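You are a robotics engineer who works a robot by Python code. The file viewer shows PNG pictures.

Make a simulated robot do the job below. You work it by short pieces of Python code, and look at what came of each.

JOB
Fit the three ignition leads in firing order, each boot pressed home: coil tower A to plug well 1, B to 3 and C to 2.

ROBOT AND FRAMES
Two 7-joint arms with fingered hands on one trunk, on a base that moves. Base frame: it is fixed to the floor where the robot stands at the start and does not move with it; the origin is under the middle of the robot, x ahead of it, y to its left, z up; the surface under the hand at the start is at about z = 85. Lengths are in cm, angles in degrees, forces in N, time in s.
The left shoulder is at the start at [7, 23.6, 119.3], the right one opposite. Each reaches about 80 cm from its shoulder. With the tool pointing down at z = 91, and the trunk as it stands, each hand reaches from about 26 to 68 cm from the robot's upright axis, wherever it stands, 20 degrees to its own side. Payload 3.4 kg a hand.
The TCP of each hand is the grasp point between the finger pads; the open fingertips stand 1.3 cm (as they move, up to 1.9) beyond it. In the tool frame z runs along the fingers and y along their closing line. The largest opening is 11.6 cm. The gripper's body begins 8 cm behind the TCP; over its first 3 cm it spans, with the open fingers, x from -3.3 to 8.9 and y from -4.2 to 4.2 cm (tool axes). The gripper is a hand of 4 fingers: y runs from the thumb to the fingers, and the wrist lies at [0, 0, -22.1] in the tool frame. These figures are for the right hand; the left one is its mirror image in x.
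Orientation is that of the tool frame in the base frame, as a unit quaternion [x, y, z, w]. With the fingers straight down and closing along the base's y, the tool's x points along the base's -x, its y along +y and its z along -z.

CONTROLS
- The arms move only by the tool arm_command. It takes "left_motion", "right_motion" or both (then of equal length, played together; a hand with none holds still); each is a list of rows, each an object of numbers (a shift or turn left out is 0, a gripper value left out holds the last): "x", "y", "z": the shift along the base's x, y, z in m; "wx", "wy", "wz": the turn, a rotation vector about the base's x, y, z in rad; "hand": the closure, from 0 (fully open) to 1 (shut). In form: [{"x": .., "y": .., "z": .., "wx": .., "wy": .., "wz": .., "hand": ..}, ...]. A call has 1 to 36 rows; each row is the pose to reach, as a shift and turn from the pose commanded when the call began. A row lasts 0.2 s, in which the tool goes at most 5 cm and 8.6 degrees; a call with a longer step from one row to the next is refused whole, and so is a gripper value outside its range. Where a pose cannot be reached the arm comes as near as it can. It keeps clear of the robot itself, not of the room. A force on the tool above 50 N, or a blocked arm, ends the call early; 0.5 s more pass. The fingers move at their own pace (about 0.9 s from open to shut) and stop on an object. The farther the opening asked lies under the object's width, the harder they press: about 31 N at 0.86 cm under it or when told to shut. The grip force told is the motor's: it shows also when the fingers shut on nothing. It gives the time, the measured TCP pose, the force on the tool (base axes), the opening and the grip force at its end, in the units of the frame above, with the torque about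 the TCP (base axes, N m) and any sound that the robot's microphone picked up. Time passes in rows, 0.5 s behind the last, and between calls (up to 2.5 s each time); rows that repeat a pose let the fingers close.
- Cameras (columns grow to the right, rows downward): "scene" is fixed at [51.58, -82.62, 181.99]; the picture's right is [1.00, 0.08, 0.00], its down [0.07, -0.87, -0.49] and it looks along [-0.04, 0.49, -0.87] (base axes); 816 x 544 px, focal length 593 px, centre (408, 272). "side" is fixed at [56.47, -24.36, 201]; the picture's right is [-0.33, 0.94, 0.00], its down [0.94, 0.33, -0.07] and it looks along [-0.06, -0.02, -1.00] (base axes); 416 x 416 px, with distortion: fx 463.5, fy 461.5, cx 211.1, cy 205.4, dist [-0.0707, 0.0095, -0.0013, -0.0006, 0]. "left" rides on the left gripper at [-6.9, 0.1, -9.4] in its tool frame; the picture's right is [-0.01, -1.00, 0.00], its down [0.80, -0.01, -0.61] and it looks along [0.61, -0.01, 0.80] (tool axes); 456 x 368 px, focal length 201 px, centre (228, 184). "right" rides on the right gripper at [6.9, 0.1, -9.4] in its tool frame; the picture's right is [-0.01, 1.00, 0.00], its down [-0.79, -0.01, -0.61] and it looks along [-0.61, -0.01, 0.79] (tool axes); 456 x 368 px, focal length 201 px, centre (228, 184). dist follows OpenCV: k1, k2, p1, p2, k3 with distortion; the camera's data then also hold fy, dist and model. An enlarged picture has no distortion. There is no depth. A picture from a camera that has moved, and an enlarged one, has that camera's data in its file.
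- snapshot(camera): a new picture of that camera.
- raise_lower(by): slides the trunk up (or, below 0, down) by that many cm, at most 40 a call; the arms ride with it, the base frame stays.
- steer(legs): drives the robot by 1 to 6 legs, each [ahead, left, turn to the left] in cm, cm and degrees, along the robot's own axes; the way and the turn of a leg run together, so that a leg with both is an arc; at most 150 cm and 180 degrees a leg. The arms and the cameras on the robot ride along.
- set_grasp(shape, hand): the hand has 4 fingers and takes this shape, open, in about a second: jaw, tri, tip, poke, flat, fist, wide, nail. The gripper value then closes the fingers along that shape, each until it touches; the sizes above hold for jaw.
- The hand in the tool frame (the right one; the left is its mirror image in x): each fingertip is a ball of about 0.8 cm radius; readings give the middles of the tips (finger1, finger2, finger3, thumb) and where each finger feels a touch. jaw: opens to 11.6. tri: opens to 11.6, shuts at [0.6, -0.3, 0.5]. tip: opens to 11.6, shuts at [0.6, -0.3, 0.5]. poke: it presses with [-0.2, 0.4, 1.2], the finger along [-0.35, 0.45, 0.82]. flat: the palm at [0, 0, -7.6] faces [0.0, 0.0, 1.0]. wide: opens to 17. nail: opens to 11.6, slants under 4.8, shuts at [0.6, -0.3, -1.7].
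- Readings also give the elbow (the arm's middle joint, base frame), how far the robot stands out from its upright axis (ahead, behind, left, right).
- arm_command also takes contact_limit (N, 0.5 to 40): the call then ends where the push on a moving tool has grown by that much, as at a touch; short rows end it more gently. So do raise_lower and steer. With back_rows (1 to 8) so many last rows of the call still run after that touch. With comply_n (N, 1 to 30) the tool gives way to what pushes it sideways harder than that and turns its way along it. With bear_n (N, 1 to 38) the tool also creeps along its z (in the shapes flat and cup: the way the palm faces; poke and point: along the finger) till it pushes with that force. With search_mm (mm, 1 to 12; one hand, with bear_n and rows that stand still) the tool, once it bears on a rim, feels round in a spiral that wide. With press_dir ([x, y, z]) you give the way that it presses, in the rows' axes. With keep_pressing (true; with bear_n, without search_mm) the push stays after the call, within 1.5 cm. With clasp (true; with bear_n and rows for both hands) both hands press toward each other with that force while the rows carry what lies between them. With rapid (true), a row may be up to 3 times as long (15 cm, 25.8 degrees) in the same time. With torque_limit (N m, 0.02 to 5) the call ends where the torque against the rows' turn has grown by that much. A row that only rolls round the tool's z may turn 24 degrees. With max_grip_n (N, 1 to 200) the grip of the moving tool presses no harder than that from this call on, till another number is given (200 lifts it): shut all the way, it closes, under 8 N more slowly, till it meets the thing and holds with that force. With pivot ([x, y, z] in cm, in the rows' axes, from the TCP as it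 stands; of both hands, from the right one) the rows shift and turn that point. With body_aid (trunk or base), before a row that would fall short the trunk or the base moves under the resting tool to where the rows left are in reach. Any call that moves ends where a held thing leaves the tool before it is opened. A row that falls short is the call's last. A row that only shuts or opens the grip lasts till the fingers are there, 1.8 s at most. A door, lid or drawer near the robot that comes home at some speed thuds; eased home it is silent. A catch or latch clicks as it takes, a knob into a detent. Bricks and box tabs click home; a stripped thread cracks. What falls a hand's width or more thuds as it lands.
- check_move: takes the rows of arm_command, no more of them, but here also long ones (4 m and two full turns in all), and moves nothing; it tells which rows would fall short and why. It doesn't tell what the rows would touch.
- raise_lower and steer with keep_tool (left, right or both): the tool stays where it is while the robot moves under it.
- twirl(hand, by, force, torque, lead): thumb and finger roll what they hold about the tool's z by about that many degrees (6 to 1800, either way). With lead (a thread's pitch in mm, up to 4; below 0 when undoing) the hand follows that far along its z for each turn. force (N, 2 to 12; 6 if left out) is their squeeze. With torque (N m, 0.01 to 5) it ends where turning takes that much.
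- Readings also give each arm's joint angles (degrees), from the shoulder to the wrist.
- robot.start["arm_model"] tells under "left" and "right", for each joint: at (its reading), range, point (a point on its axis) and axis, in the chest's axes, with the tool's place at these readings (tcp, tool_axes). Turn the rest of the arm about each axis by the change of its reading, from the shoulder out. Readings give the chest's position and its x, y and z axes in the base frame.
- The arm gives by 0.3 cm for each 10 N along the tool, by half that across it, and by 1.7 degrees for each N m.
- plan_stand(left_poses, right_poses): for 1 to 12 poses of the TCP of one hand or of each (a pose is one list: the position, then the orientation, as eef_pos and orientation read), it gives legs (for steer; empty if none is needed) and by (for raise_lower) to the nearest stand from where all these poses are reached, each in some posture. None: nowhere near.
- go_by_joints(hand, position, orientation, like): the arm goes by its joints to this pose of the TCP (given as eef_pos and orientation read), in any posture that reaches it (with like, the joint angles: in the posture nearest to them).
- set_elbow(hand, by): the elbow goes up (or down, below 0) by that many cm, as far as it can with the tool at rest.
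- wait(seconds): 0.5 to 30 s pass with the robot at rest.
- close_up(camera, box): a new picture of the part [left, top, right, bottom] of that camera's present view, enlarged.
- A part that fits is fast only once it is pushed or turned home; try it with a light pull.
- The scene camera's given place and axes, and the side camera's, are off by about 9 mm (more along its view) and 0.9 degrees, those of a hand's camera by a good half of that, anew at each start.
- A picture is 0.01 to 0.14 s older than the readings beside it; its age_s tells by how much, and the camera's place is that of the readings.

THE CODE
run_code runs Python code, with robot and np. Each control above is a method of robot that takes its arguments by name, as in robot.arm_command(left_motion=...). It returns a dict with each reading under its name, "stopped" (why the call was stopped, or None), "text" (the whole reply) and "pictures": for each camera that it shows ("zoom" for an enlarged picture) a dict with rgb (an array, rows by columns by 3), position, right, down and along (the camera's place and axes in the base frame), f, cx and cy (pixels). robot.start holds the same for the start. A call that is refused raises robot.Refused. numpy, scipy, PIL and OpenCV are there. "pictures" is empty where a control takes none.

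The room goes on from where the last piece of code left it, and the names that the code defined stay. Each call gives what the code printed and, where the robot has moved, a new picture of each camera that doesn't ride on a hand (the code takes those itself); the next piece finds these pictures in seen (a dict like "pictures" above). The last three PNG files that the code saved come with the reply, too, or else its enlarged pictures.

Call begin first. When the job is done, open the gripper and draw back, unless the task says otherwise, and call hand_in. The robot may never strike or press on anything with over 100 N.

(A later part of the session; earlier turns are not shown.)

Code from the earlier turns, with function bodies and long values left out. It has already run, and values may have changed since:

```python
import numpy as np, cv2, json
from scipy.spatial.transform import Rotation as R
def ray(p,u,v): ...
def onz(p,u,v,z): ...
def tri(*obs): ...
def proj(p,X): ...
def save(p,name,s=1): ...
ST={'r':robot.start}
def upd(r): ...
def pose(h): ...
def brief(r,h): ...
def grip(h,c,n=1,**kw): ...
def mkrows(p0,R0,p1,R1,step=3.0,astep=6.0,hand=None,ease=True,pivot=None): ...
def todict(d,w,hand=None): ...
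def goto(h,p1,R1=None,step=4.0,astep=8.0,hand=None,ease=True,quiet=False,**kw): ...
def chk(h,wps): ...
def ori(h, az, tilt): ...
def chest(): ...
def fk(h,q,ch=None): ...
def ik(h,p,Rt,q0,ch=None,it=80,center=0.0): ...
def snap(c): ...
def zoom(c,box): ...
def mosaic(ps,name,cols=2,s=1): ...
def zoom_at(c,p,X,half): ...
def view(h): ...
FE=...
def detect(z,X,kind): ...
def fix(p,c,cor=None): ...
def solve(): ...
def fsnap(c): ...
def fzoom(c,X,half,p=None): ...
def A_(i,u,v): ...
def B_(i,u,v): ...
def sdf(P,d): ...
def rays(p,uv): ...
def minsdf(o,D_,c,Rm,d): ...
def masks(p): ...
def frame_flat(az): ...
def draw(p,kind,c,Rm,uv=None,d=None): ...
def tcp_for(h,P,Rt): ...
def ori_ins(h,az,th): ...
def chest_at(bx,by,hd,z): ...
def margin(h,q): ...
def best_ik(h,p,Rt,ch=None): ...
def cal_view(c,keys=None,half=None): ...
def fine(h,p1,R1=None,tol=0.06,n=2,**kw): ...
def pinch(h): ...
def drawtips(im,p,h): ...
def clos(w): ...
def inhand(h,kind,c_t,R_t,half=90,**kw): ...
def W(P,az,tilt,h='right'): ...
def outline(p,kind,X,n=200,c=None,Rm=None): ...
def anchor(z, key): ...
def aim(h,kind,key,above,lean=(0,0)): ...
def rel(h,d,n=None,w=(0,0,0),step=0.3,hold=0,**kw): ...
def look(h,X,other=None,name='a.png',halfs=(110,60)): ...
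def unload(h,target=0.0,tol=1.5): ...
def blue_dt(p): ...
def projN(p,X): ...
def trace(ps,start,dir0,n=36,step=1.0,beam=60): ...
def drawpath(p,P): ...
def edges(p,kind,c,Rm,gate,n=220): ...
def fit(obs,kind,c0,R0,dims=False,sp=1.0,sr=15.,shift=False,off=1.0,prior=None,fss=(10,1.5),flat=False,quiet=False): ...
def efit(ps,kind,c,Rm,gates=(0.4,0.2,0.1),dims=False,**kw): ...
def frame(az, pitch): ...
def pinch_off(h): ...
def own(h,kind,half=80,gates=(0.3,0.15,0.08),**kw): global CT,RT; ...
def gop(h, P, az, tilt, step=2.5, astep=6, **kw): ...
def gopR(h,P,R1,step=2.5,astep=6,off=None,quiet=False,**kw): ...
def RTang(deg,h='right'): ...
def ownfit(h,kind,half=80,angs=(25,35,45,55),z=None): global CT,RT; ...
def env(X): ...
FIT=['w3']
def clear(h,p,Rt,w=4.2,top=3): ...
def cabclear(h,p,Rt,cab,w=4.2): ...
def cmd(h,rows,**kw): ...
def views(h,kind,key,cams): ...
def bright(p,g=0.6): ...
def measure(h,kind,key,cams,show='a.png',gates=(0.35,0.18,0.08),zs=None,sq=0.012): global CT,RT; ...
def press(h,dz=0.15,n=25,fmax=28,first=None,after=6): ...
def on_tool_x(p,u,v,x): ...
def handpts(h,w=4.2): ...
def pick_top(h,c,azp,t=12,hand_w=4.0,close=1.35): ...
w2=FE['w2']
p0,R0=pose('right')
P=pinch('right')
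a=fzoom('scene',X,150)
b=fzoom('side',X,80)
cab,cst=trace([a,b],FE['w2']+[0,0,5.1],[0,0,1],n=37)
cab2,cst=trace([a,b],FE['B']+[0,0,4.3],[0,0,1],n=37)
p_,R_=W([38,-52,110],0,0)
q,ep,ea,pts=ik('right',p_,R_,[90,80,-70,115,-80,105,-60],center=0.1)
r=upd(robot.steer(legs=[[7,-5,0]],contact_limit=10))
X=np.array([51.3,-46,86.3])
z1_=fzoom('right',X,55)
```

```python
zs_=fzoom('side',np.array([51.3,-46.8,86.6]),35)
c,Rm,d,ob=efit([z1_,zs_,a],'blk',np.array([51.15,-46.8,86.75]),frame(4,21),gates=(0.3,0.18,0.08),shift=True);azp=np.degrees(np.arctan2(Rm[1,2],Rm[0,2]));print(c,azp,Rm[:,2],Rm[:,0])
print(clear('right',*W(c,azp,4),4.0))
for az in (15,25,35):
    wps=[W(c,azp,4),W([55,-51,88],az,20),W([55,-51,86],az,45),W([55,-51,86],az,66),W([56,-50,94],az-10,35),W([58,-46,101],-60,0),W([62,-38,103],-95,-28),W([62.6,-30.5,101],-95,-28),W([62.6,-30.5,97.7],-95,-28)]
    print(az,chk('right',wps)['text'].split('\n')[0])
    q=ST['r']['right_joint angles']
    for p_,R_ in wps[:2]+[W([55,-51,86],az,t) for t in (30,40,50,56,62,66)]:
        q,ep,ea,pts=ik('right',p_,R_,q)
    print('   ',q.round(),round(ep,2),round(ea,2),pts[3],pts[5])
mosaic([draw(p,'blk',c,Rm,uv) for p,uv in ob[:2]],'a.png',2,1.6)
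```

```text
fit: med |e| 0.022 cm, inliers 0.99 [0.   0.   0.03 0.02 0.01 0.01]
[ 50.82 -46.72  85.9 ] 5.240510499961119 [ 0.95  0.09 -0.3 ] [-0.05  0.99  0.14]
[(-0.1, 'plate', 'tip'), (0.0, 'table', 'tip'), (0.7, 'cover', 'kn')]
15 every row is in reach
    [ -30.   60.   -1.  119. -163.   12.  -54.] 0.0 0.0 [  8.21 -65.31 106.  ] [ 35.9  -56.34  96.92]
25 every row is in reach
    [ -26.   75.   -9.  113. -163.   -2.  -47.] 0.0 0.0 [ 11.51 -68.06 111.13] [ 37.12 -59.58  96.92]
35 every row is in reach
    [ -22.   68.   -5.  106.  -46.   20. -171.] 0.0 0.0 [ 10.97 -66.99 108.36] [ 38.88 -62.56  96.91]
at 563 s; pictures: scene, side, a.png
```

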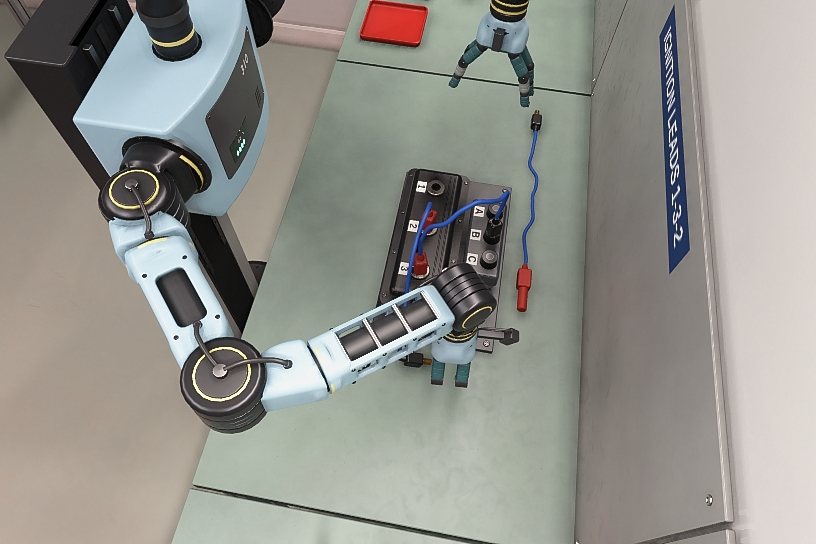

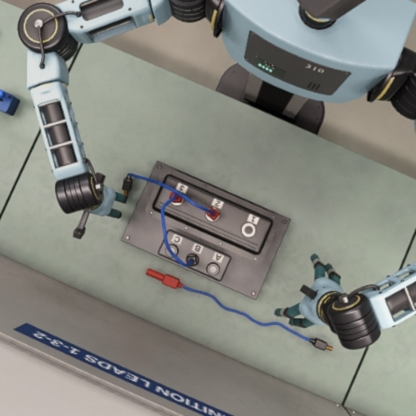

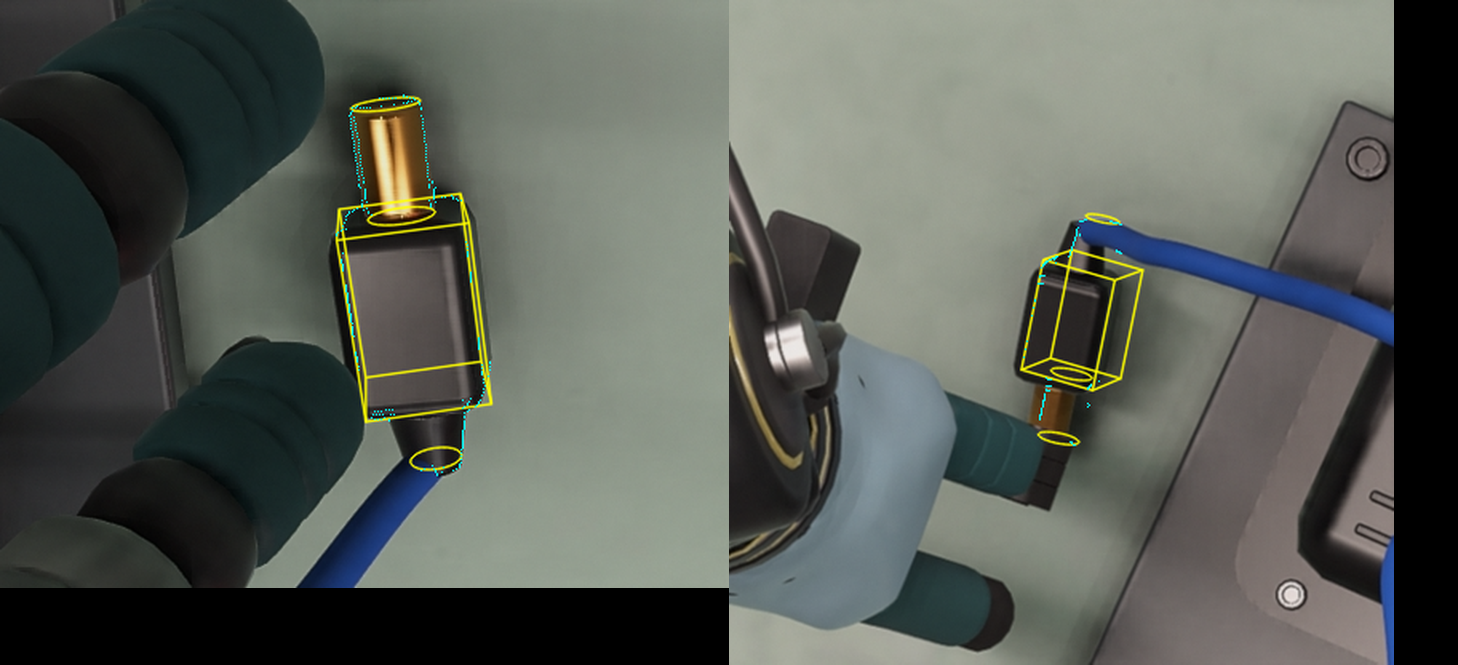

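```python
gop('right',[54.5,-47.3,90],2,0,step=1.5)
z2_=fzoom('right',np.array([51.3,-46.8,86.6]),60)
def rest_prior(c,Rm):
    tip=c+Rm[:,2]*3.25;low=tip[2]-0.54*np.sqrt(1-Rm[2,2]**2);return np.array([(low-85.0)/0.01])
best=[]
for roll in (-10,0,10):
  for pt in (16,24):
    c,Rm,d,ob=efit([z1_,z2_],'blk',np.array([51.15,-46.85,85.5+3.25*np.sin(np.radians(pt))]),frame(2,pt)@R.from_euler('z',roll,degrees=True).as_matrix(),gates=(0.25,0.15,0.07),shift=True,prior=rest_prior)
    sc=sum(len(edges(p,'blk',c,Rm,0.04,n=10**6)) for p,_ in ob);print(sc,c,Rm[:,2],Rm[:,0]);best.append((sc,c,Rm,ob))
sc,c,Rm,ob=max(best,key=lambda t:t[0])
mosaic([draw(bright(p),'blk',c,Rm,uv) for p,uv in ob[:2]],'a.png',2,1.7)
```

```text
t=564.2 pinch [ 54.4  -47.36  90.05] F [0.5, 0.1, -0.4] w 3.95 gf 0.2 aerr 0.3 [ 83  54 -92  96 -95  82 -54] None 
  fit: med |e| 0.013 cm, inliers 1.00 [-0.02  0.02  0.02 -0.02]
918 [ 51.08 -46.74  86.41] [ 0.96  0.08 -0.27] [-0.1   0.99 -0.04]
  fit: med |e| 0.023 cm, inliers 1.00 [-0.01 -0.01  0.01  0.02]
412 [ 51.18 -46.86  86.71] [ 0.93  0.02 -0.37] [0.01 1.   0.07]
  fit: med |e| 0.016 cm, inliers 1.00 [-0.02  0.02  0.02 -0.02]
889 [ 51.07 -46.74  86.38] [ 0.96  0.08 -0.26] [-0.1   0.99 -0.05]
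  fit: med |e| 0.017 cm, inliers 1.00 [-0.01  0.01  0.01 -0.02]
589 [ 51.13 -46.82  86.47] [ 0.96  0.05 -0.29] [-0.01  0.99  0.14]
  fit: med |e| 0.022 cm, inliers 1.00 [-0.    0.01  0.01  0.  ]
650 [ 50.98 -46.72  86.28] [ 0.97  0.07 -0.23] [-0.05  0.99  0.1 ]
  fit: med |e| 0.022 cm, inliers 1.00 [-0.01  0.    0.01  0.01]
440 [ 51.16 -46.84  86.55] [ 0.95  0.03 -0.32] [-0.01  1.    0.08]
at 564 s; pictures: scene, side, a.png
```

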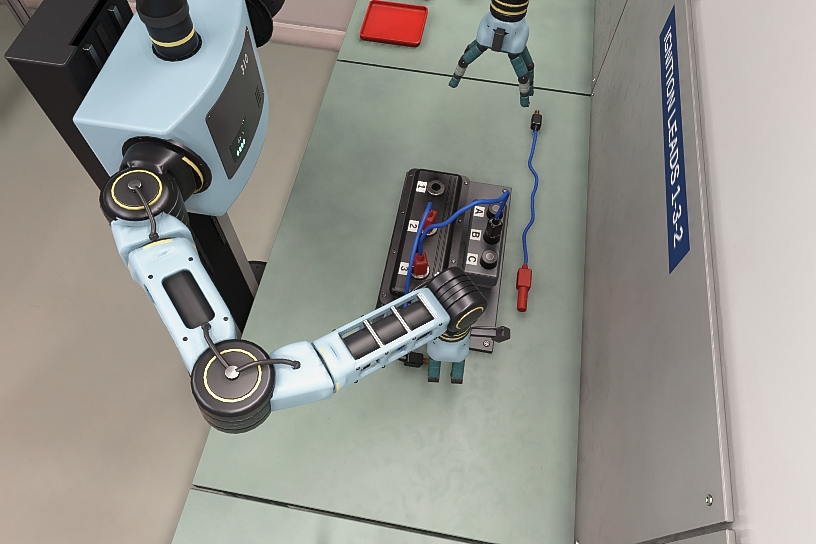

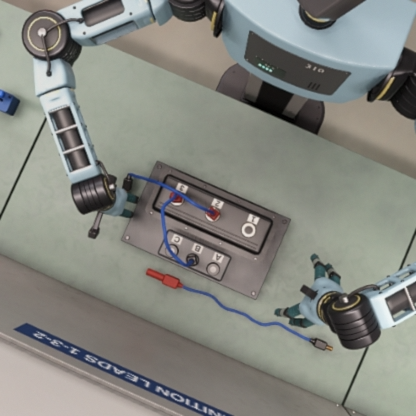

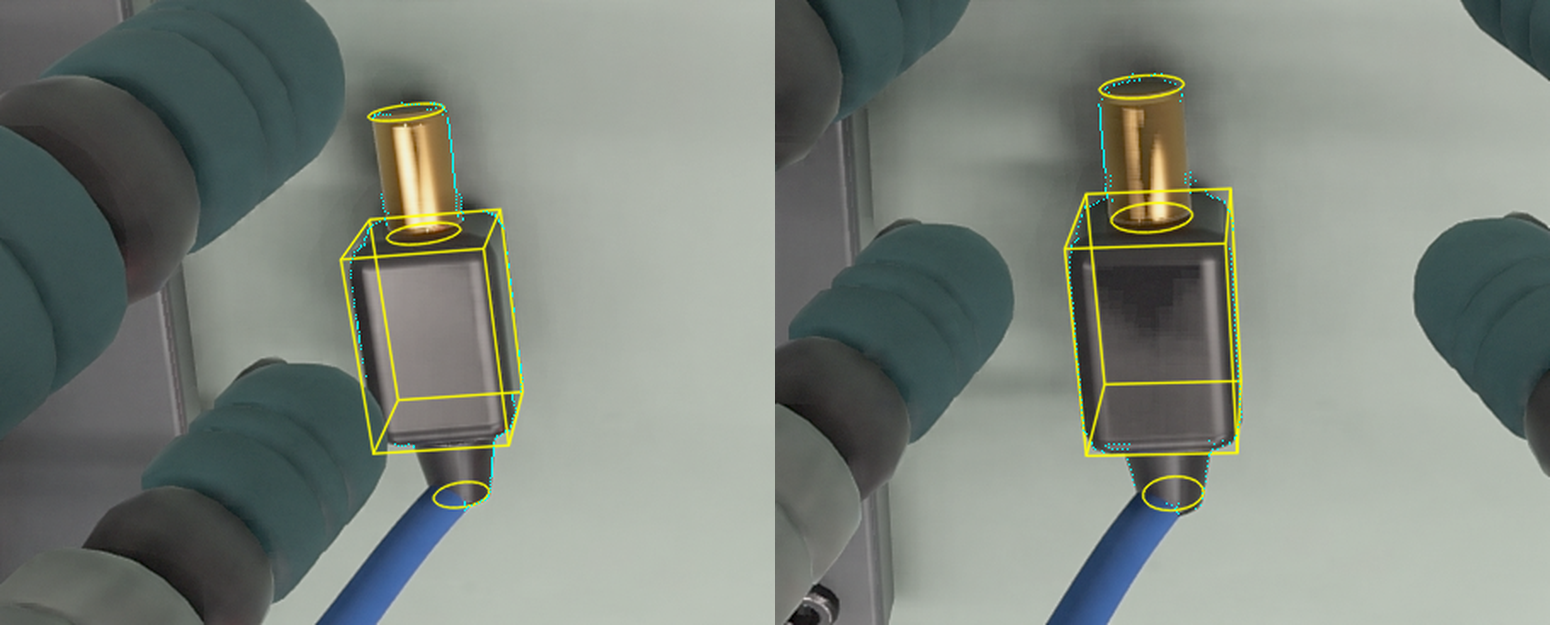

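```python
azp=5.0;a_=frame_flat(azp)[:,2];P=c.copy();print(clear('right',*W(P,azp,3),3.7))
gop('right',P+2.2*a_+[0,-0.15,1.0],azp,3,step=1,hand=clos(3.6),contact_limit=4)
r=gop('right',P+[0,-0.1,0],azp,3,step=0.5,contact_limit=4)
z=fzoom('right',P,80)
c2,Rm2,d,ob=efit([z],'blk',c,Rm,gates=(0.25,0.15,0.07),sp=0.2,sr=3,prior=rest_prior);print(c2,Rm2[:,2],pinch('right'))
mosaic([draw(bright(z),'blk',c2,Rm2,ob[0][1]),fsnap('right')],'a.png',2,1.7)
```

```text
[(0.3, 'plate', 'tip'), (0.5, 'table', 'tip'), (0.7, 'cover', 'kn')]
t=565.9 pinch [ 53.1  -46.54  87.26] F [-0.3, 0.0, 0.7] w 3.66 gf 0.1 aerr 0.4 [ 80  56 -94 101 -99  77 -53] None 
t=567.9 pinch [ 51.19 -46.92  86.4 ] F [0.4, -0.7, -0.9] w 3.66 gf 0.0 aerr 0.3 [  79   60  -94  106 -102   75  -51] None 
  fit: med |e| 0.013 cm, inliers 1.00 
[ 51.07 -46.66  86.49] [ 0.95  0.09 -0.3 ] [ 51.19 -46.92  86.4 ]
at 568 s; pictures: scene, side, a.png
```

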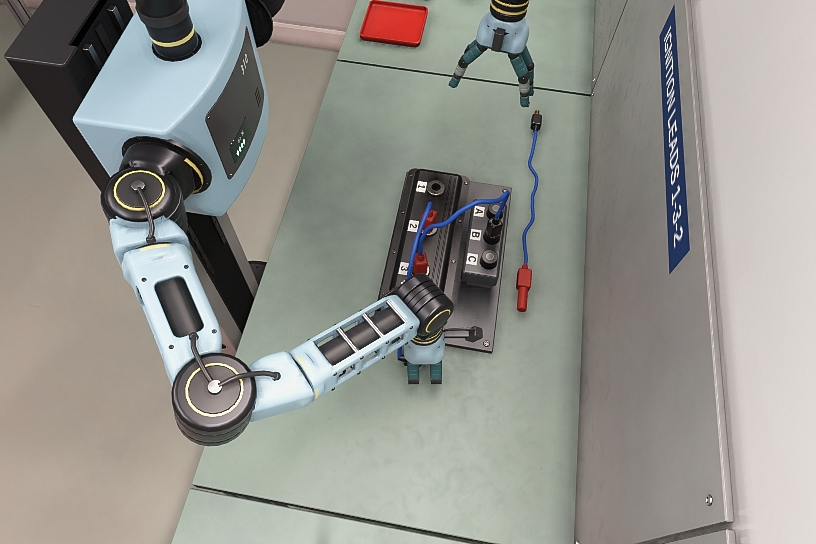

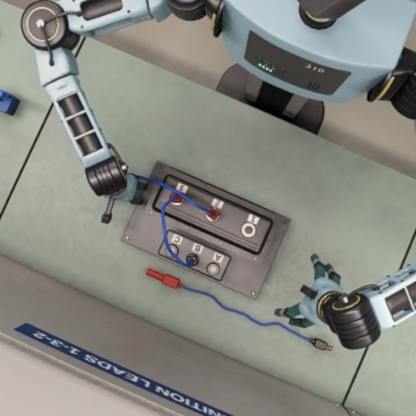

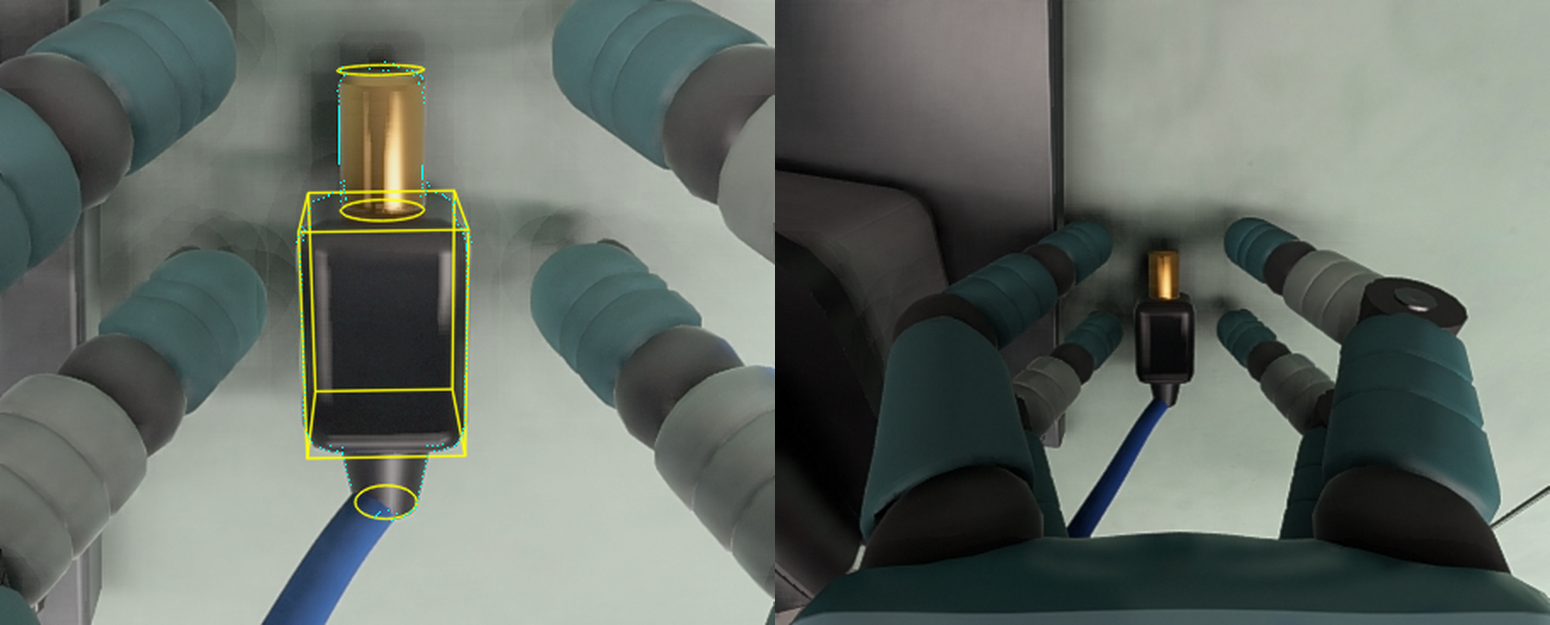

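```python
rel('right',[-0.25,0.2,0.05],n=1)
r=cmd('right',[{'hand':clos(w)} for w in (3.0,2.5,2.0,1.6,1.35,1.35,1.35)]);brief(r,'right');print(r['right_touch'],r['right_fingertips'])
rel('right',[0.5,-0.5,1.2],step=0.5)
gop('right',[55,-49,87.5],15,20,step=1.5)
r=gop('right',[55,-49,86.05],15,22,step=0.3,contact_limit=3)
zc=86.15;ims=[]
for t in (32,42,50,56):
    r=gop('right',[55,-49,zc],15,t,astep=3)
    r=upd(robot.wait(seconds=0.5));f=r['right_mean force'];print('   f',f,r['right_touch'],r['right_finger_force'])
    if t in(42,):ims.append(fzoom('right',pinch('right'),100))
    if r['stopped'] or f[2]>13 or np.hypot(f[0],f[1])>4:break
    zc=pinch('right')[2]+(0.1 if f[2]>9 else (-0.1 if pinch('right')[2]>86.15 else 0))
mosaic(ims+[fzoom('right',pinch('right'),100),fzoom('side',np.array([52,-42,90]),60)],'a.png',3,1.3)
```

```text
t=568.5 right pos [ 52.8  -46.75  87.16] q [0.999, 0.045, 0.028, -0.002] F [0.3, -0.8, -0.3] T [-0.01, -0.01, 0.03] w 3.66 gf 0.1 stop: None
t=571.2 right pos [ 52.8  -46.75  87.17] q [0.999, 0.045, 0.028, -0.002] F [-1.1, 0.3, 0.8] T [-0.01, 0.04, -0.01] w 1.68 gf 10.9 stop: None
[None, [-1.9, 1.15, 0.42], [-1.88, -1.08, 0.43], None] [[1.88, 0.28, -0.04], [-1.86, 1.7, 0.44], [-1.96, -1.53, 0.34], [1.92, -1.03, 0.15]]
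t=572.4 right pos [ 53.15 -47.26  88.19] q [0.999, 0.045, 0.028, -0.003] F [0.9, 0.1, 0.0] T [-0.05, -0.03, 0.02] w 1.63 gf 11.4 stop: None
t=574.1 pinch [ 55.16 -49.02  87.58] F [0.0, 0.9, -0.6] w 1.24 gf 0.0 aerr 0.4 [  77   68  -93  111 -110   60  -62] None 
t=576.3 pinch [ 55.04 -49.03  86.12] F [-0.7, -0.6, 2.6] w 1.43 gf 0.1 aerr 0.1 [  75   69  -93  112 -113   56  -61] None 
t=578.2 pinch [ 54.84 -48.91  86.14] F [1.0, 1.0, 1.4] w 1.34 gf 0.1 aerr 0.3 [  71   76  -94  118 -124   45  -55] None 
   f [0.87, 0.79, 2.61] [None, [-1.9, 1.07, 0.47], [-1.94, -1.07, 0.47], None] 0.1
t=580.5 pinch [ 54.97 -48.99  86.17] F [-0.9, -0.2, 4.4] w 1.38 gf 0.0 aerr 0.3 [  66   80  -94  122 -140   34  -43] None 
   f [-0.62, 0.18, 4.21] [None, [-1.87, 1.07, 0.49], [-1.9, -1.07, 0.47], None] 0.1
t=582.7 pinch [ 54.94 -48.96  86.08] F [-1.6, -0.3, 6.1] w 1.37 gf 0.0 aerr 0.2 [  59   83  -93  123 -162   27  -26] None 
   f [-1.36, 0.62, 6.82] [None, [-1.91, 1.1, 0.54], [-1.9, -1.14, 0.5], None] 0.0
t=586.3 pinch [ 55.17 -49.1   86.16] F [-1.1, 2.1, 5.3] w 1.33 gf 0.0 aerr 0.4 [ -21   40    4  123 -139   41  -92] None 
   f [-1.4, 2.39, 5.6] [None, [-1.91, 1.16, 0.49], [-1.97, -1.05, 0.51], None] 0.1
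at 587 s; pictures: scene, side, a.png
```

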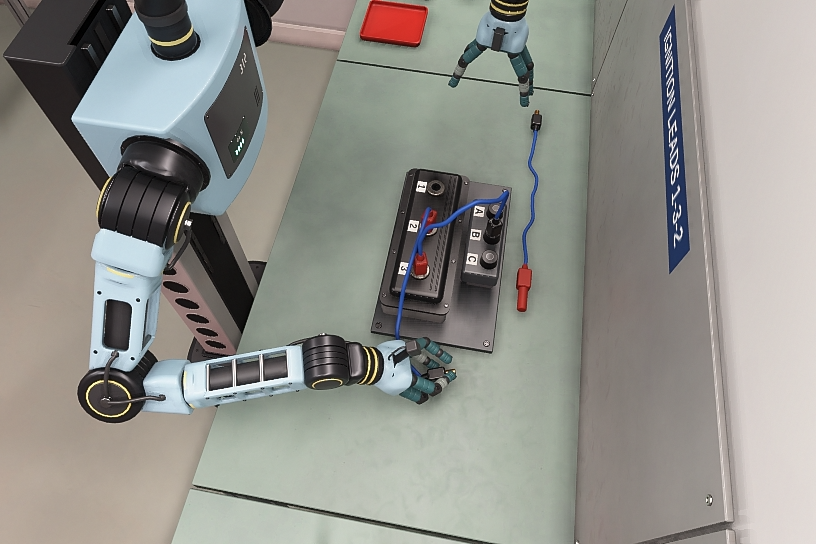

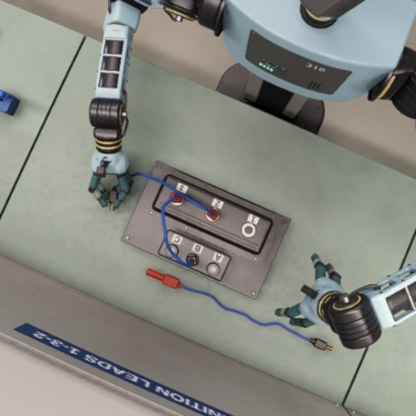

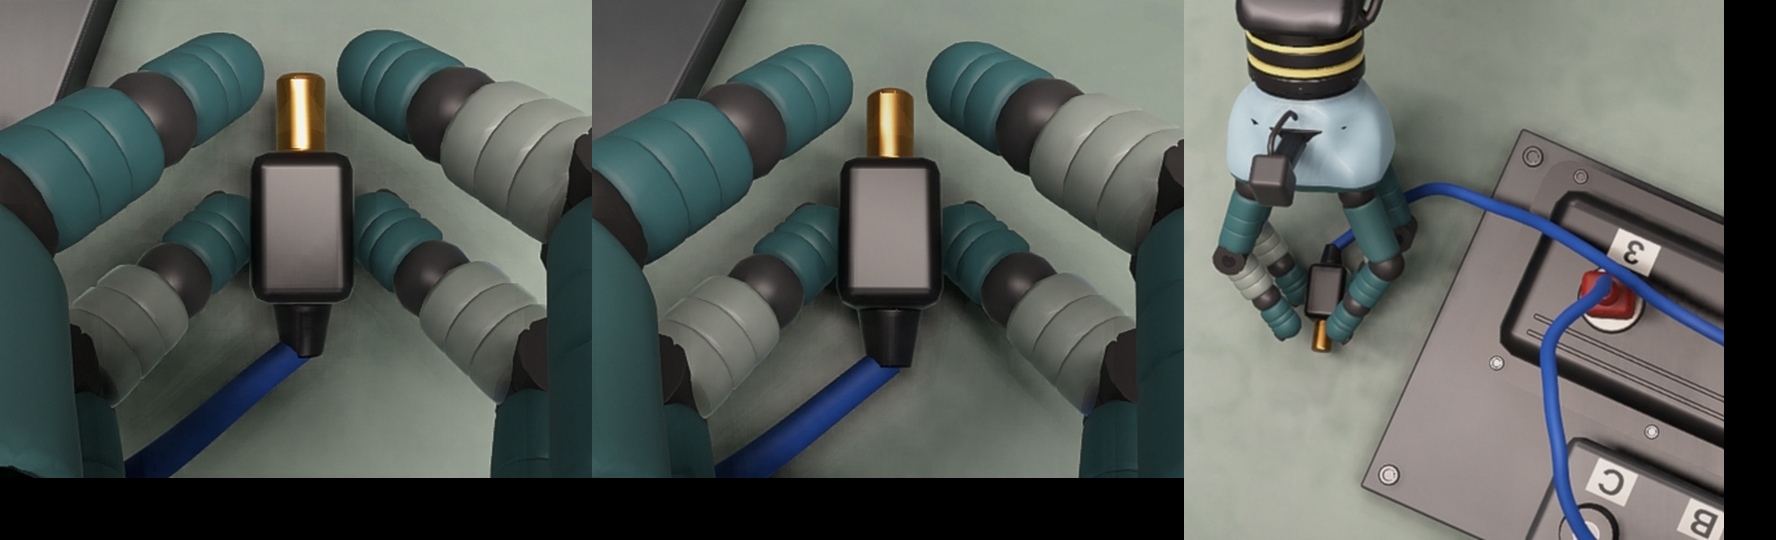

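```python
r=cmd('right',[{'hand':clos(0.95)}]*3);brief(r,'right');print(r['right_elbow'])
gop('right',[55,-48.7,88.5],15,45,step=1,astep=3)
gop('right',[55.5,-48.5,93],12,30,step=1.5,astep=4);print(ST['r']['right_elbow'])
r=upd(robot.set_elbow(hand='right',by=15));brief(r,'right');print(r['right_elbow'],r['right_joint angles'])
im=ownfit('right','blk',angs=(38,))
wps=[W([57,-48,99],-30,10),W([60,-45,102],-80,-10),W([62,-38,103],-95,-38),W([62.6,-30.5,101],-95,-38),W([62.6,-30.5,97.7],-95,-38)]
print(chk('right',wps)['text'])
mosaic([im,fsnap('right')],'a.png',2,1.7)
```

```text
t=588.2 right pos [ 55.86 -49.09  87.93] q [0.874, 0.117, 0.467, -0.064] F [-1.3, 0.9, 3.0] T [0.01, 0.1, -0.11] w 0.95 gf 0.0 stop: None
[7.85, -59.54, 98.68]
t=590.1 pinch [ 55.1  -48.77  88.41] F [-0.3, 0.4, 0.7] w 0.92 gf 0.0 aerr 0.4 [ -10   43    0  125 -139   61  -84] None 
t=591.9 pinch [ 55.53 -48.55  92.95] F [-0.8, -0.6, -0.6] w 0.93 gf 0.0 aerr 0.4 [  14   45  -10  121 -134   88  -76] None 
[20.04, -61.84, 101.25]
t=593.8 right pos [ 56.96 -48.44  94.28] q [0.959, 0.102, 0.261, -0.026] F [-1.0, 0.3, -1.4] T [0.03, -0.01, 0.03] w 0.92 gf 0.0 stop: None
[21.14, -68.28, 115.55] [62.4, 75.2, -71.0, 121.2, -116.5, 60.7, -56.3]
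  fit: med |e| 0.011 cm, inliers 1.00 
38 score 404 CT [-1.82 -0.26  0.84] angle 38.1
every row is in reach
right fingertips at the last pose, as now bent (base frame): [[60.9, -33.3, 95.3], [60.8, -30.3, 97.6], [63.9, -30.5, 97.6], [63.4, -33.5, 95.3]]
at 594 s; pictures: scene, side, a.png
```

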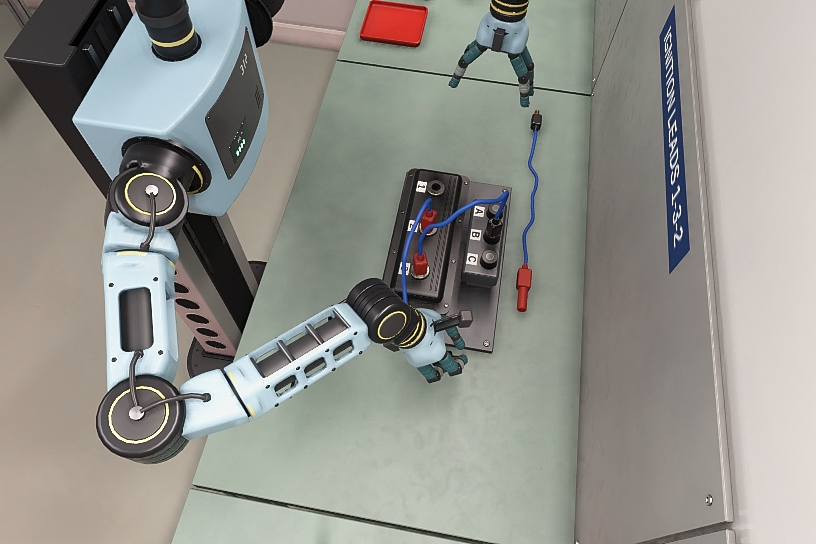

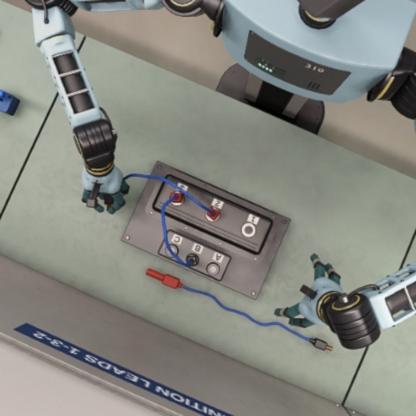

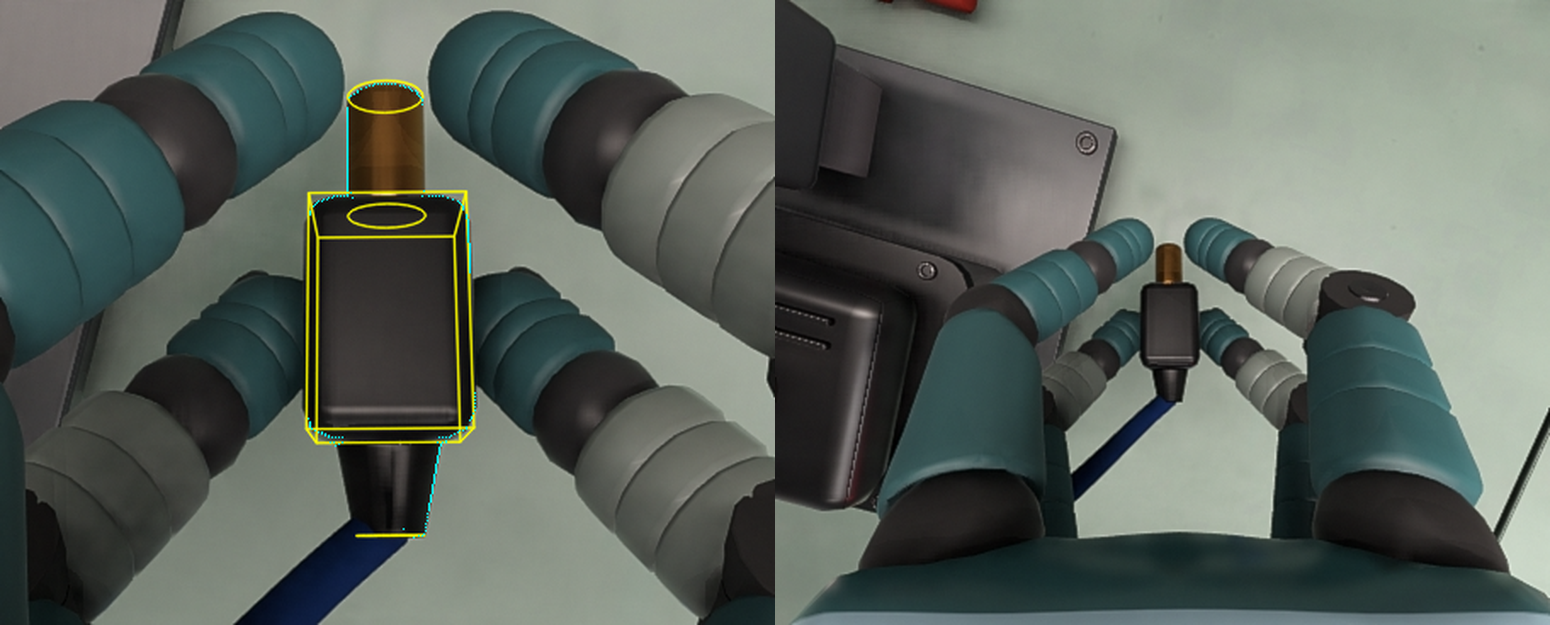

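```python
gop('right',[57,-48,99],-30,10,step=2,astep=5)
gop('right',[60,-45,102],-80,-12,step=2,astep=5)
gop('right',[62,-38,103],-95,-38,step=2,astep=5)
wl=[([44,-6,108],ori('left',120,-5)),([40,-18,105],ori('left',165,-20)),([42,-25,102],ori('left',168,-25))]
print(chk('left',wl)['text'])
X=np.array([56,-33,104]);mosaic([fzoom('scene',X,130),fzoom('side',X,70)],'a.png',2,1.2)
```

```text
t=597.2 pinch [ 57.   -47.94  99.03] F [0.9, -0.2, -1.0] w 0.92 gf 0.1 aerr 0.3 [  76   55  -68  101 -105   98  -22] None 
t=600.9 pinch [ 60.12 -45.03 101.83] F [0.6, -0.2, 0.5] w 0.92 gf 0.0 aerr 0.3 [ 76  47 -61  80 -91 103  19] None 
t=603.2 pinch [ 61.71 -37.89 103.2 ] F [0.0, -0.5, -0.5] w 0.92 gf 0.1 aerr 0.2 [ 66  47 -52  82 -76  87  31] None 
every row is in reach
left fingertips at the last pose, as now bent (base frame): [[39.1, -31.2, 100.8], [42.5, -31.9, 102.4], [45.3, -19.0, 102.4], [41.9, -18.3, 100.8]]
at 603 s; pictures: scene, side, a.png
```

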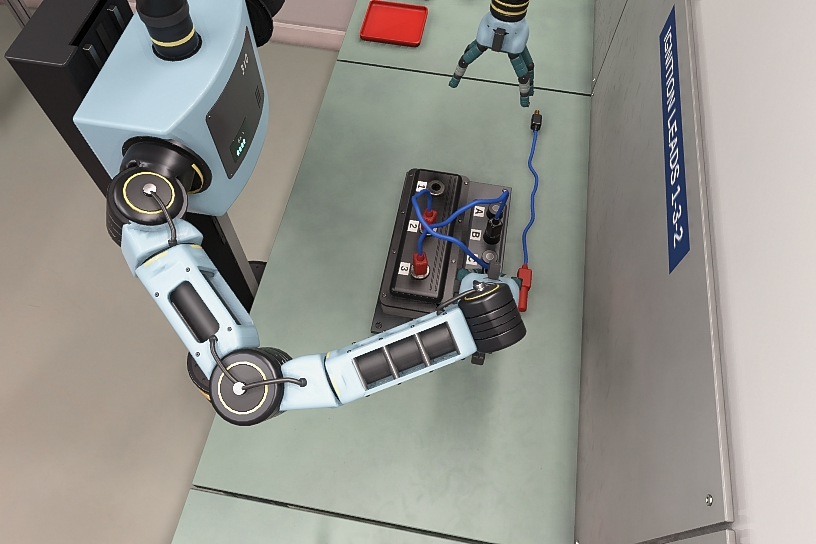

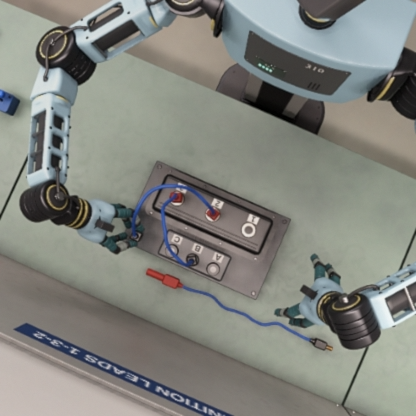

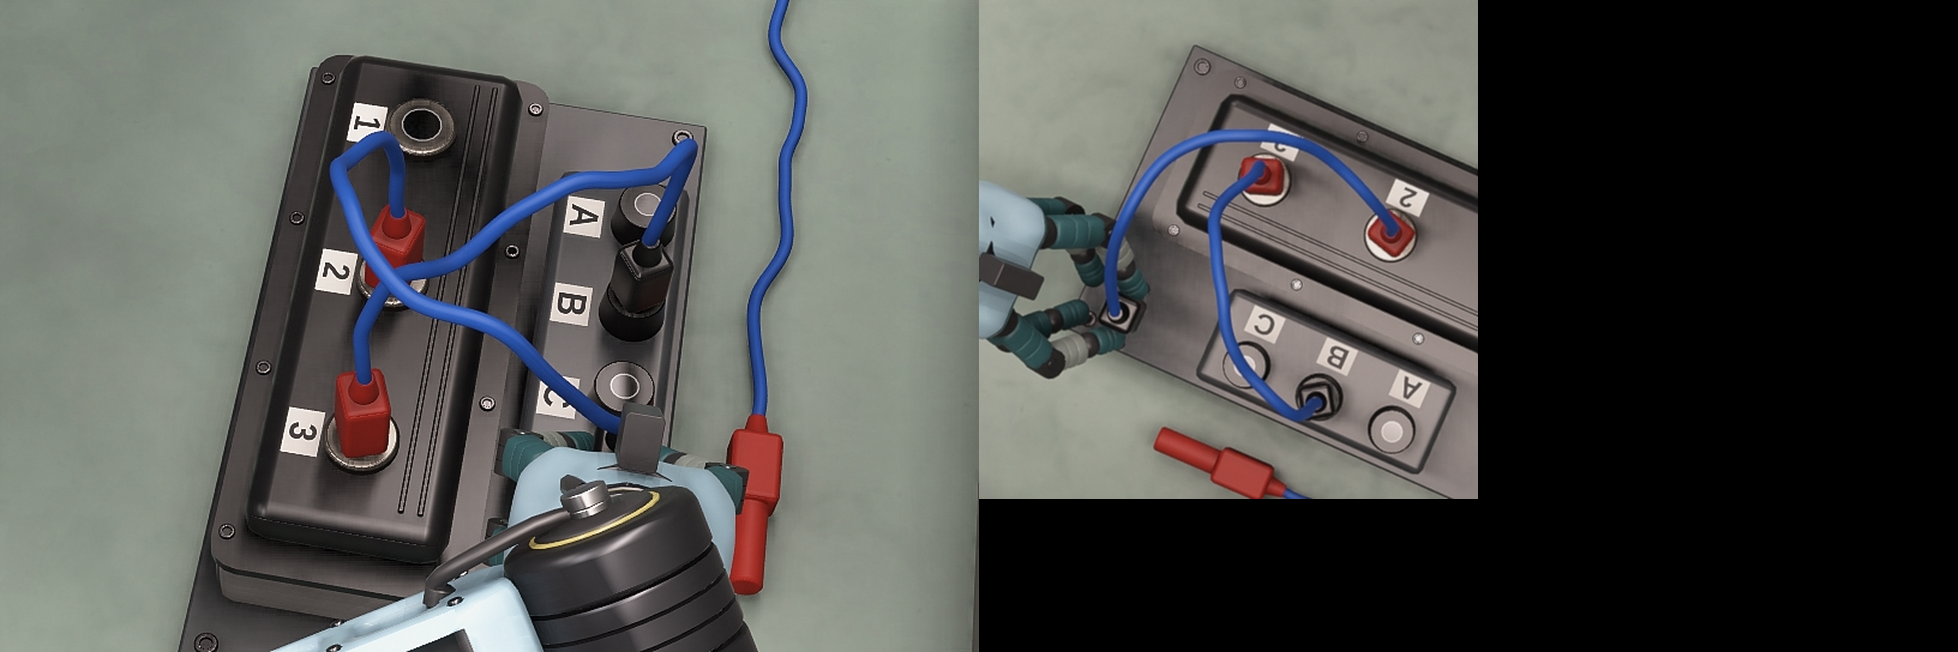

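```python
goto('left',[44,-4,108],ori('left',120,-5))
goto('left',[39,-16,105],ori('left',165,-20))
goto('left',[41,-26.5,101.5],ori('left',170,-25))
gop('right',FE['C']+[0,0,5.6],-95,-38,step=1.5,astep=5,contact_limit=5)
CT=np.array([-1.82,-0.1,0.75]);RT=RTang(38)
c,Rm,tip=measure('right','blk','C',['right','left'])
```

```text
t=605.5 left pos [ 43.99  -4.   108.03] q [0.864, -0.501, 0.038, 0.018] F [0.4, -0.1, 0.0] T [-0.03, -0.01, -0.02] w 11.59 gf 0.1 stop: None
   err [-0.01  0.    0.03] 0.5 deg joints [120.4, 60.0, -97.9, 132.4, -68.2, 88.9, 105.8]
t=608.4 left pos [ 39.   -16.18 104.95] q [0.977, -0.127, 0.17, 0.025] F [-0.2, 0.2, -0.4] T [0.02, 0.03, -0.01] w 11.59 gf 0.0 stop: None
   err [ 0.   -0.18 -0.05] 0.4 deg joints [168.5, 12.4, -125.6, 141.4, -52.7, 37.6, 172.3]
t=609.4 left pos [ 39.55 -18.93 104.18] q [0.977, -0.119, 0.178, 0.022] F [0.4, -0.1, 0.3] T [-0.02, -0.01, 0.0] w 11.59 gf 0.1 stop: None
   err [-1.45  7.57  2.68] 5.8 deg joints [169.7, 3.0, -125.0, 136.5, -48.0, 33.4, 172.5]
t=613.2 pinch [ 62.85 -30.63 101.72] F [1.3, 1.1, -0.9] w 0.92 gf 0.0 aerr 0.2 [ 66  39 -56  82 -81  82  38] None 
   right anchor [-0.06 -0.   -0.01]
   left anchor [-0.   -0.1   0.08]
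  fit: med |e| 0.022 cm, inliers 1.00 
  tip-hole [-0.07 -0.24  1.91] axis [-0. -0. -1.] tilt 0.1 CT [-1.65  0.04  0.59] axis in tool [0.61 0.   0.79]
at 613 s; pictures: scene, side, a.png
```

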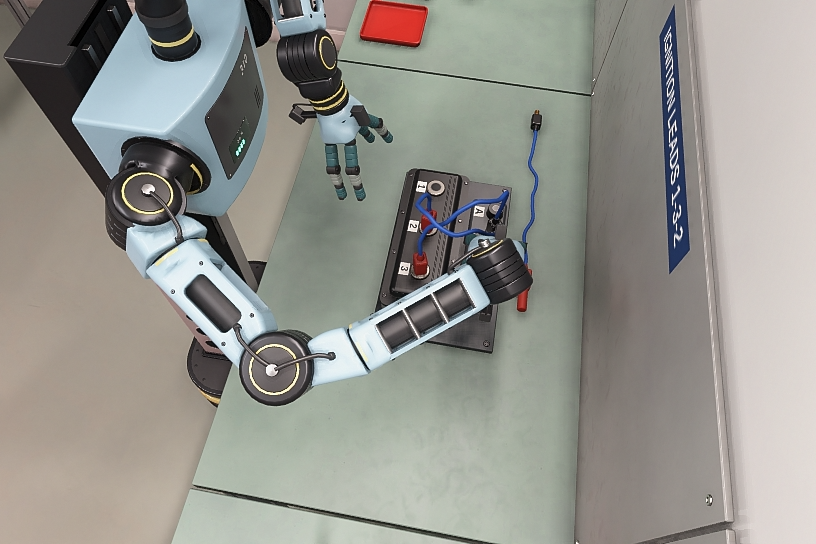

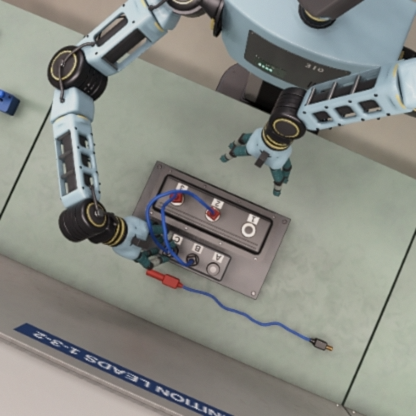

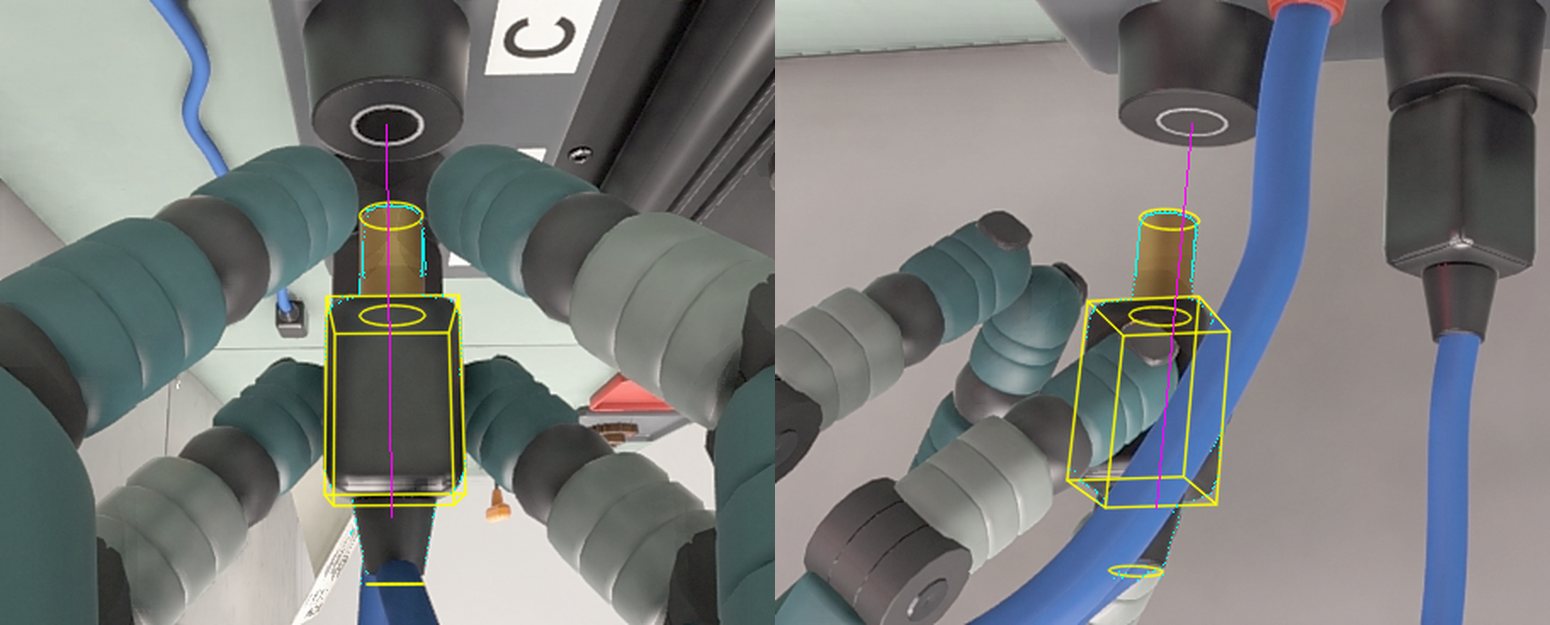

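```python
r=rel('right',FE['C']+[0,0,0.55]-tip,step=0.4,hold=2)
c,Rm,tip=measure('right','blk','C',['right','left'],gates=(0.25,0.12,0.07))
```

```text
t=614.4 right pos [ 62.48 -32.19  99.51] q [-0.636, 0.7, 0.22, 0.241] F [0.9, -0.7, -0.4] T [0.04, -0.02, 0.02] w 0.92 gf 0.0 stop: None
      right_mean force: [0.61, -0.01, -0.11]
   right anchor None
   left anchor [-0.01 -0.1   0.07]
  fit: med |e| 0.020 cm, inliers 1.00 
  tip-hole [ 0.16 -0.05  0.57] axis [-0.   -0.01 -1.  ] tilt 0.6 CT [-1.73 -0.17  0.6 ] axis in tool [ 0.63 -0.    0.78]
at 614 s; pictures: scene, side, a.png
```

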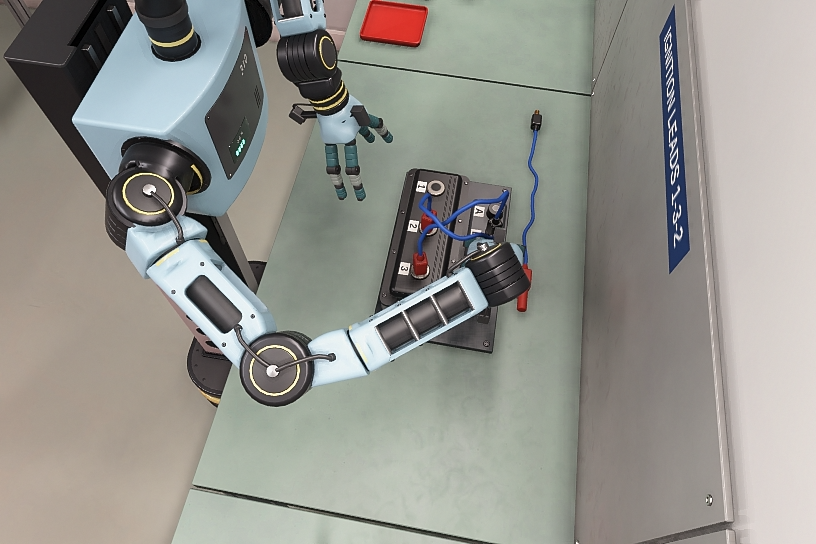

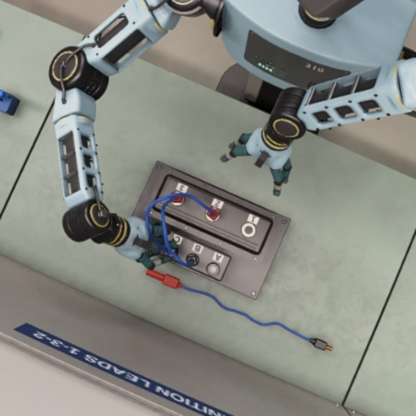

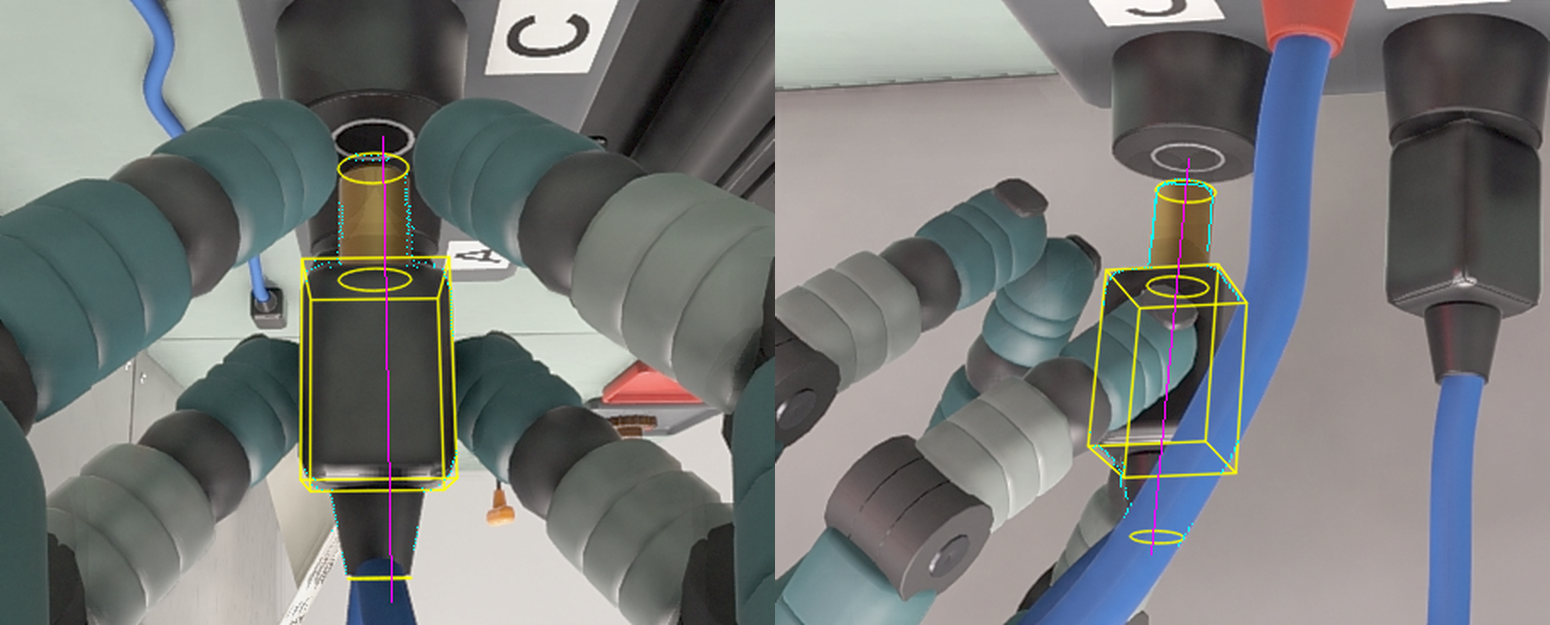

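```python
r=rel('right',[0,0,-1.3],step=0.13,hold=3,contact_limit=4)
print(pinch('right'))
mosaic([bright(fzoom('right',FE['C']+[0,0,1.5],75)),bright(fzoom('left',FE['C']+[0,0,2],38))],'a.png',2,1.7)
```

```text
t=617.2 right pos [ 62.48 -32.12  98.43] q [-0.636, 0.699, 0.22, 0.241] F [-0.1, 0.0, 2.7] T [0.09, 0.03, 0.0] w 0.92 gf 0.0 stop: None
      right_mean force: [-0.19, -0.24, 2.56]
[ 62.86 -30.39  99.27]
at 617 s; pictures: scene, side, a.png
```

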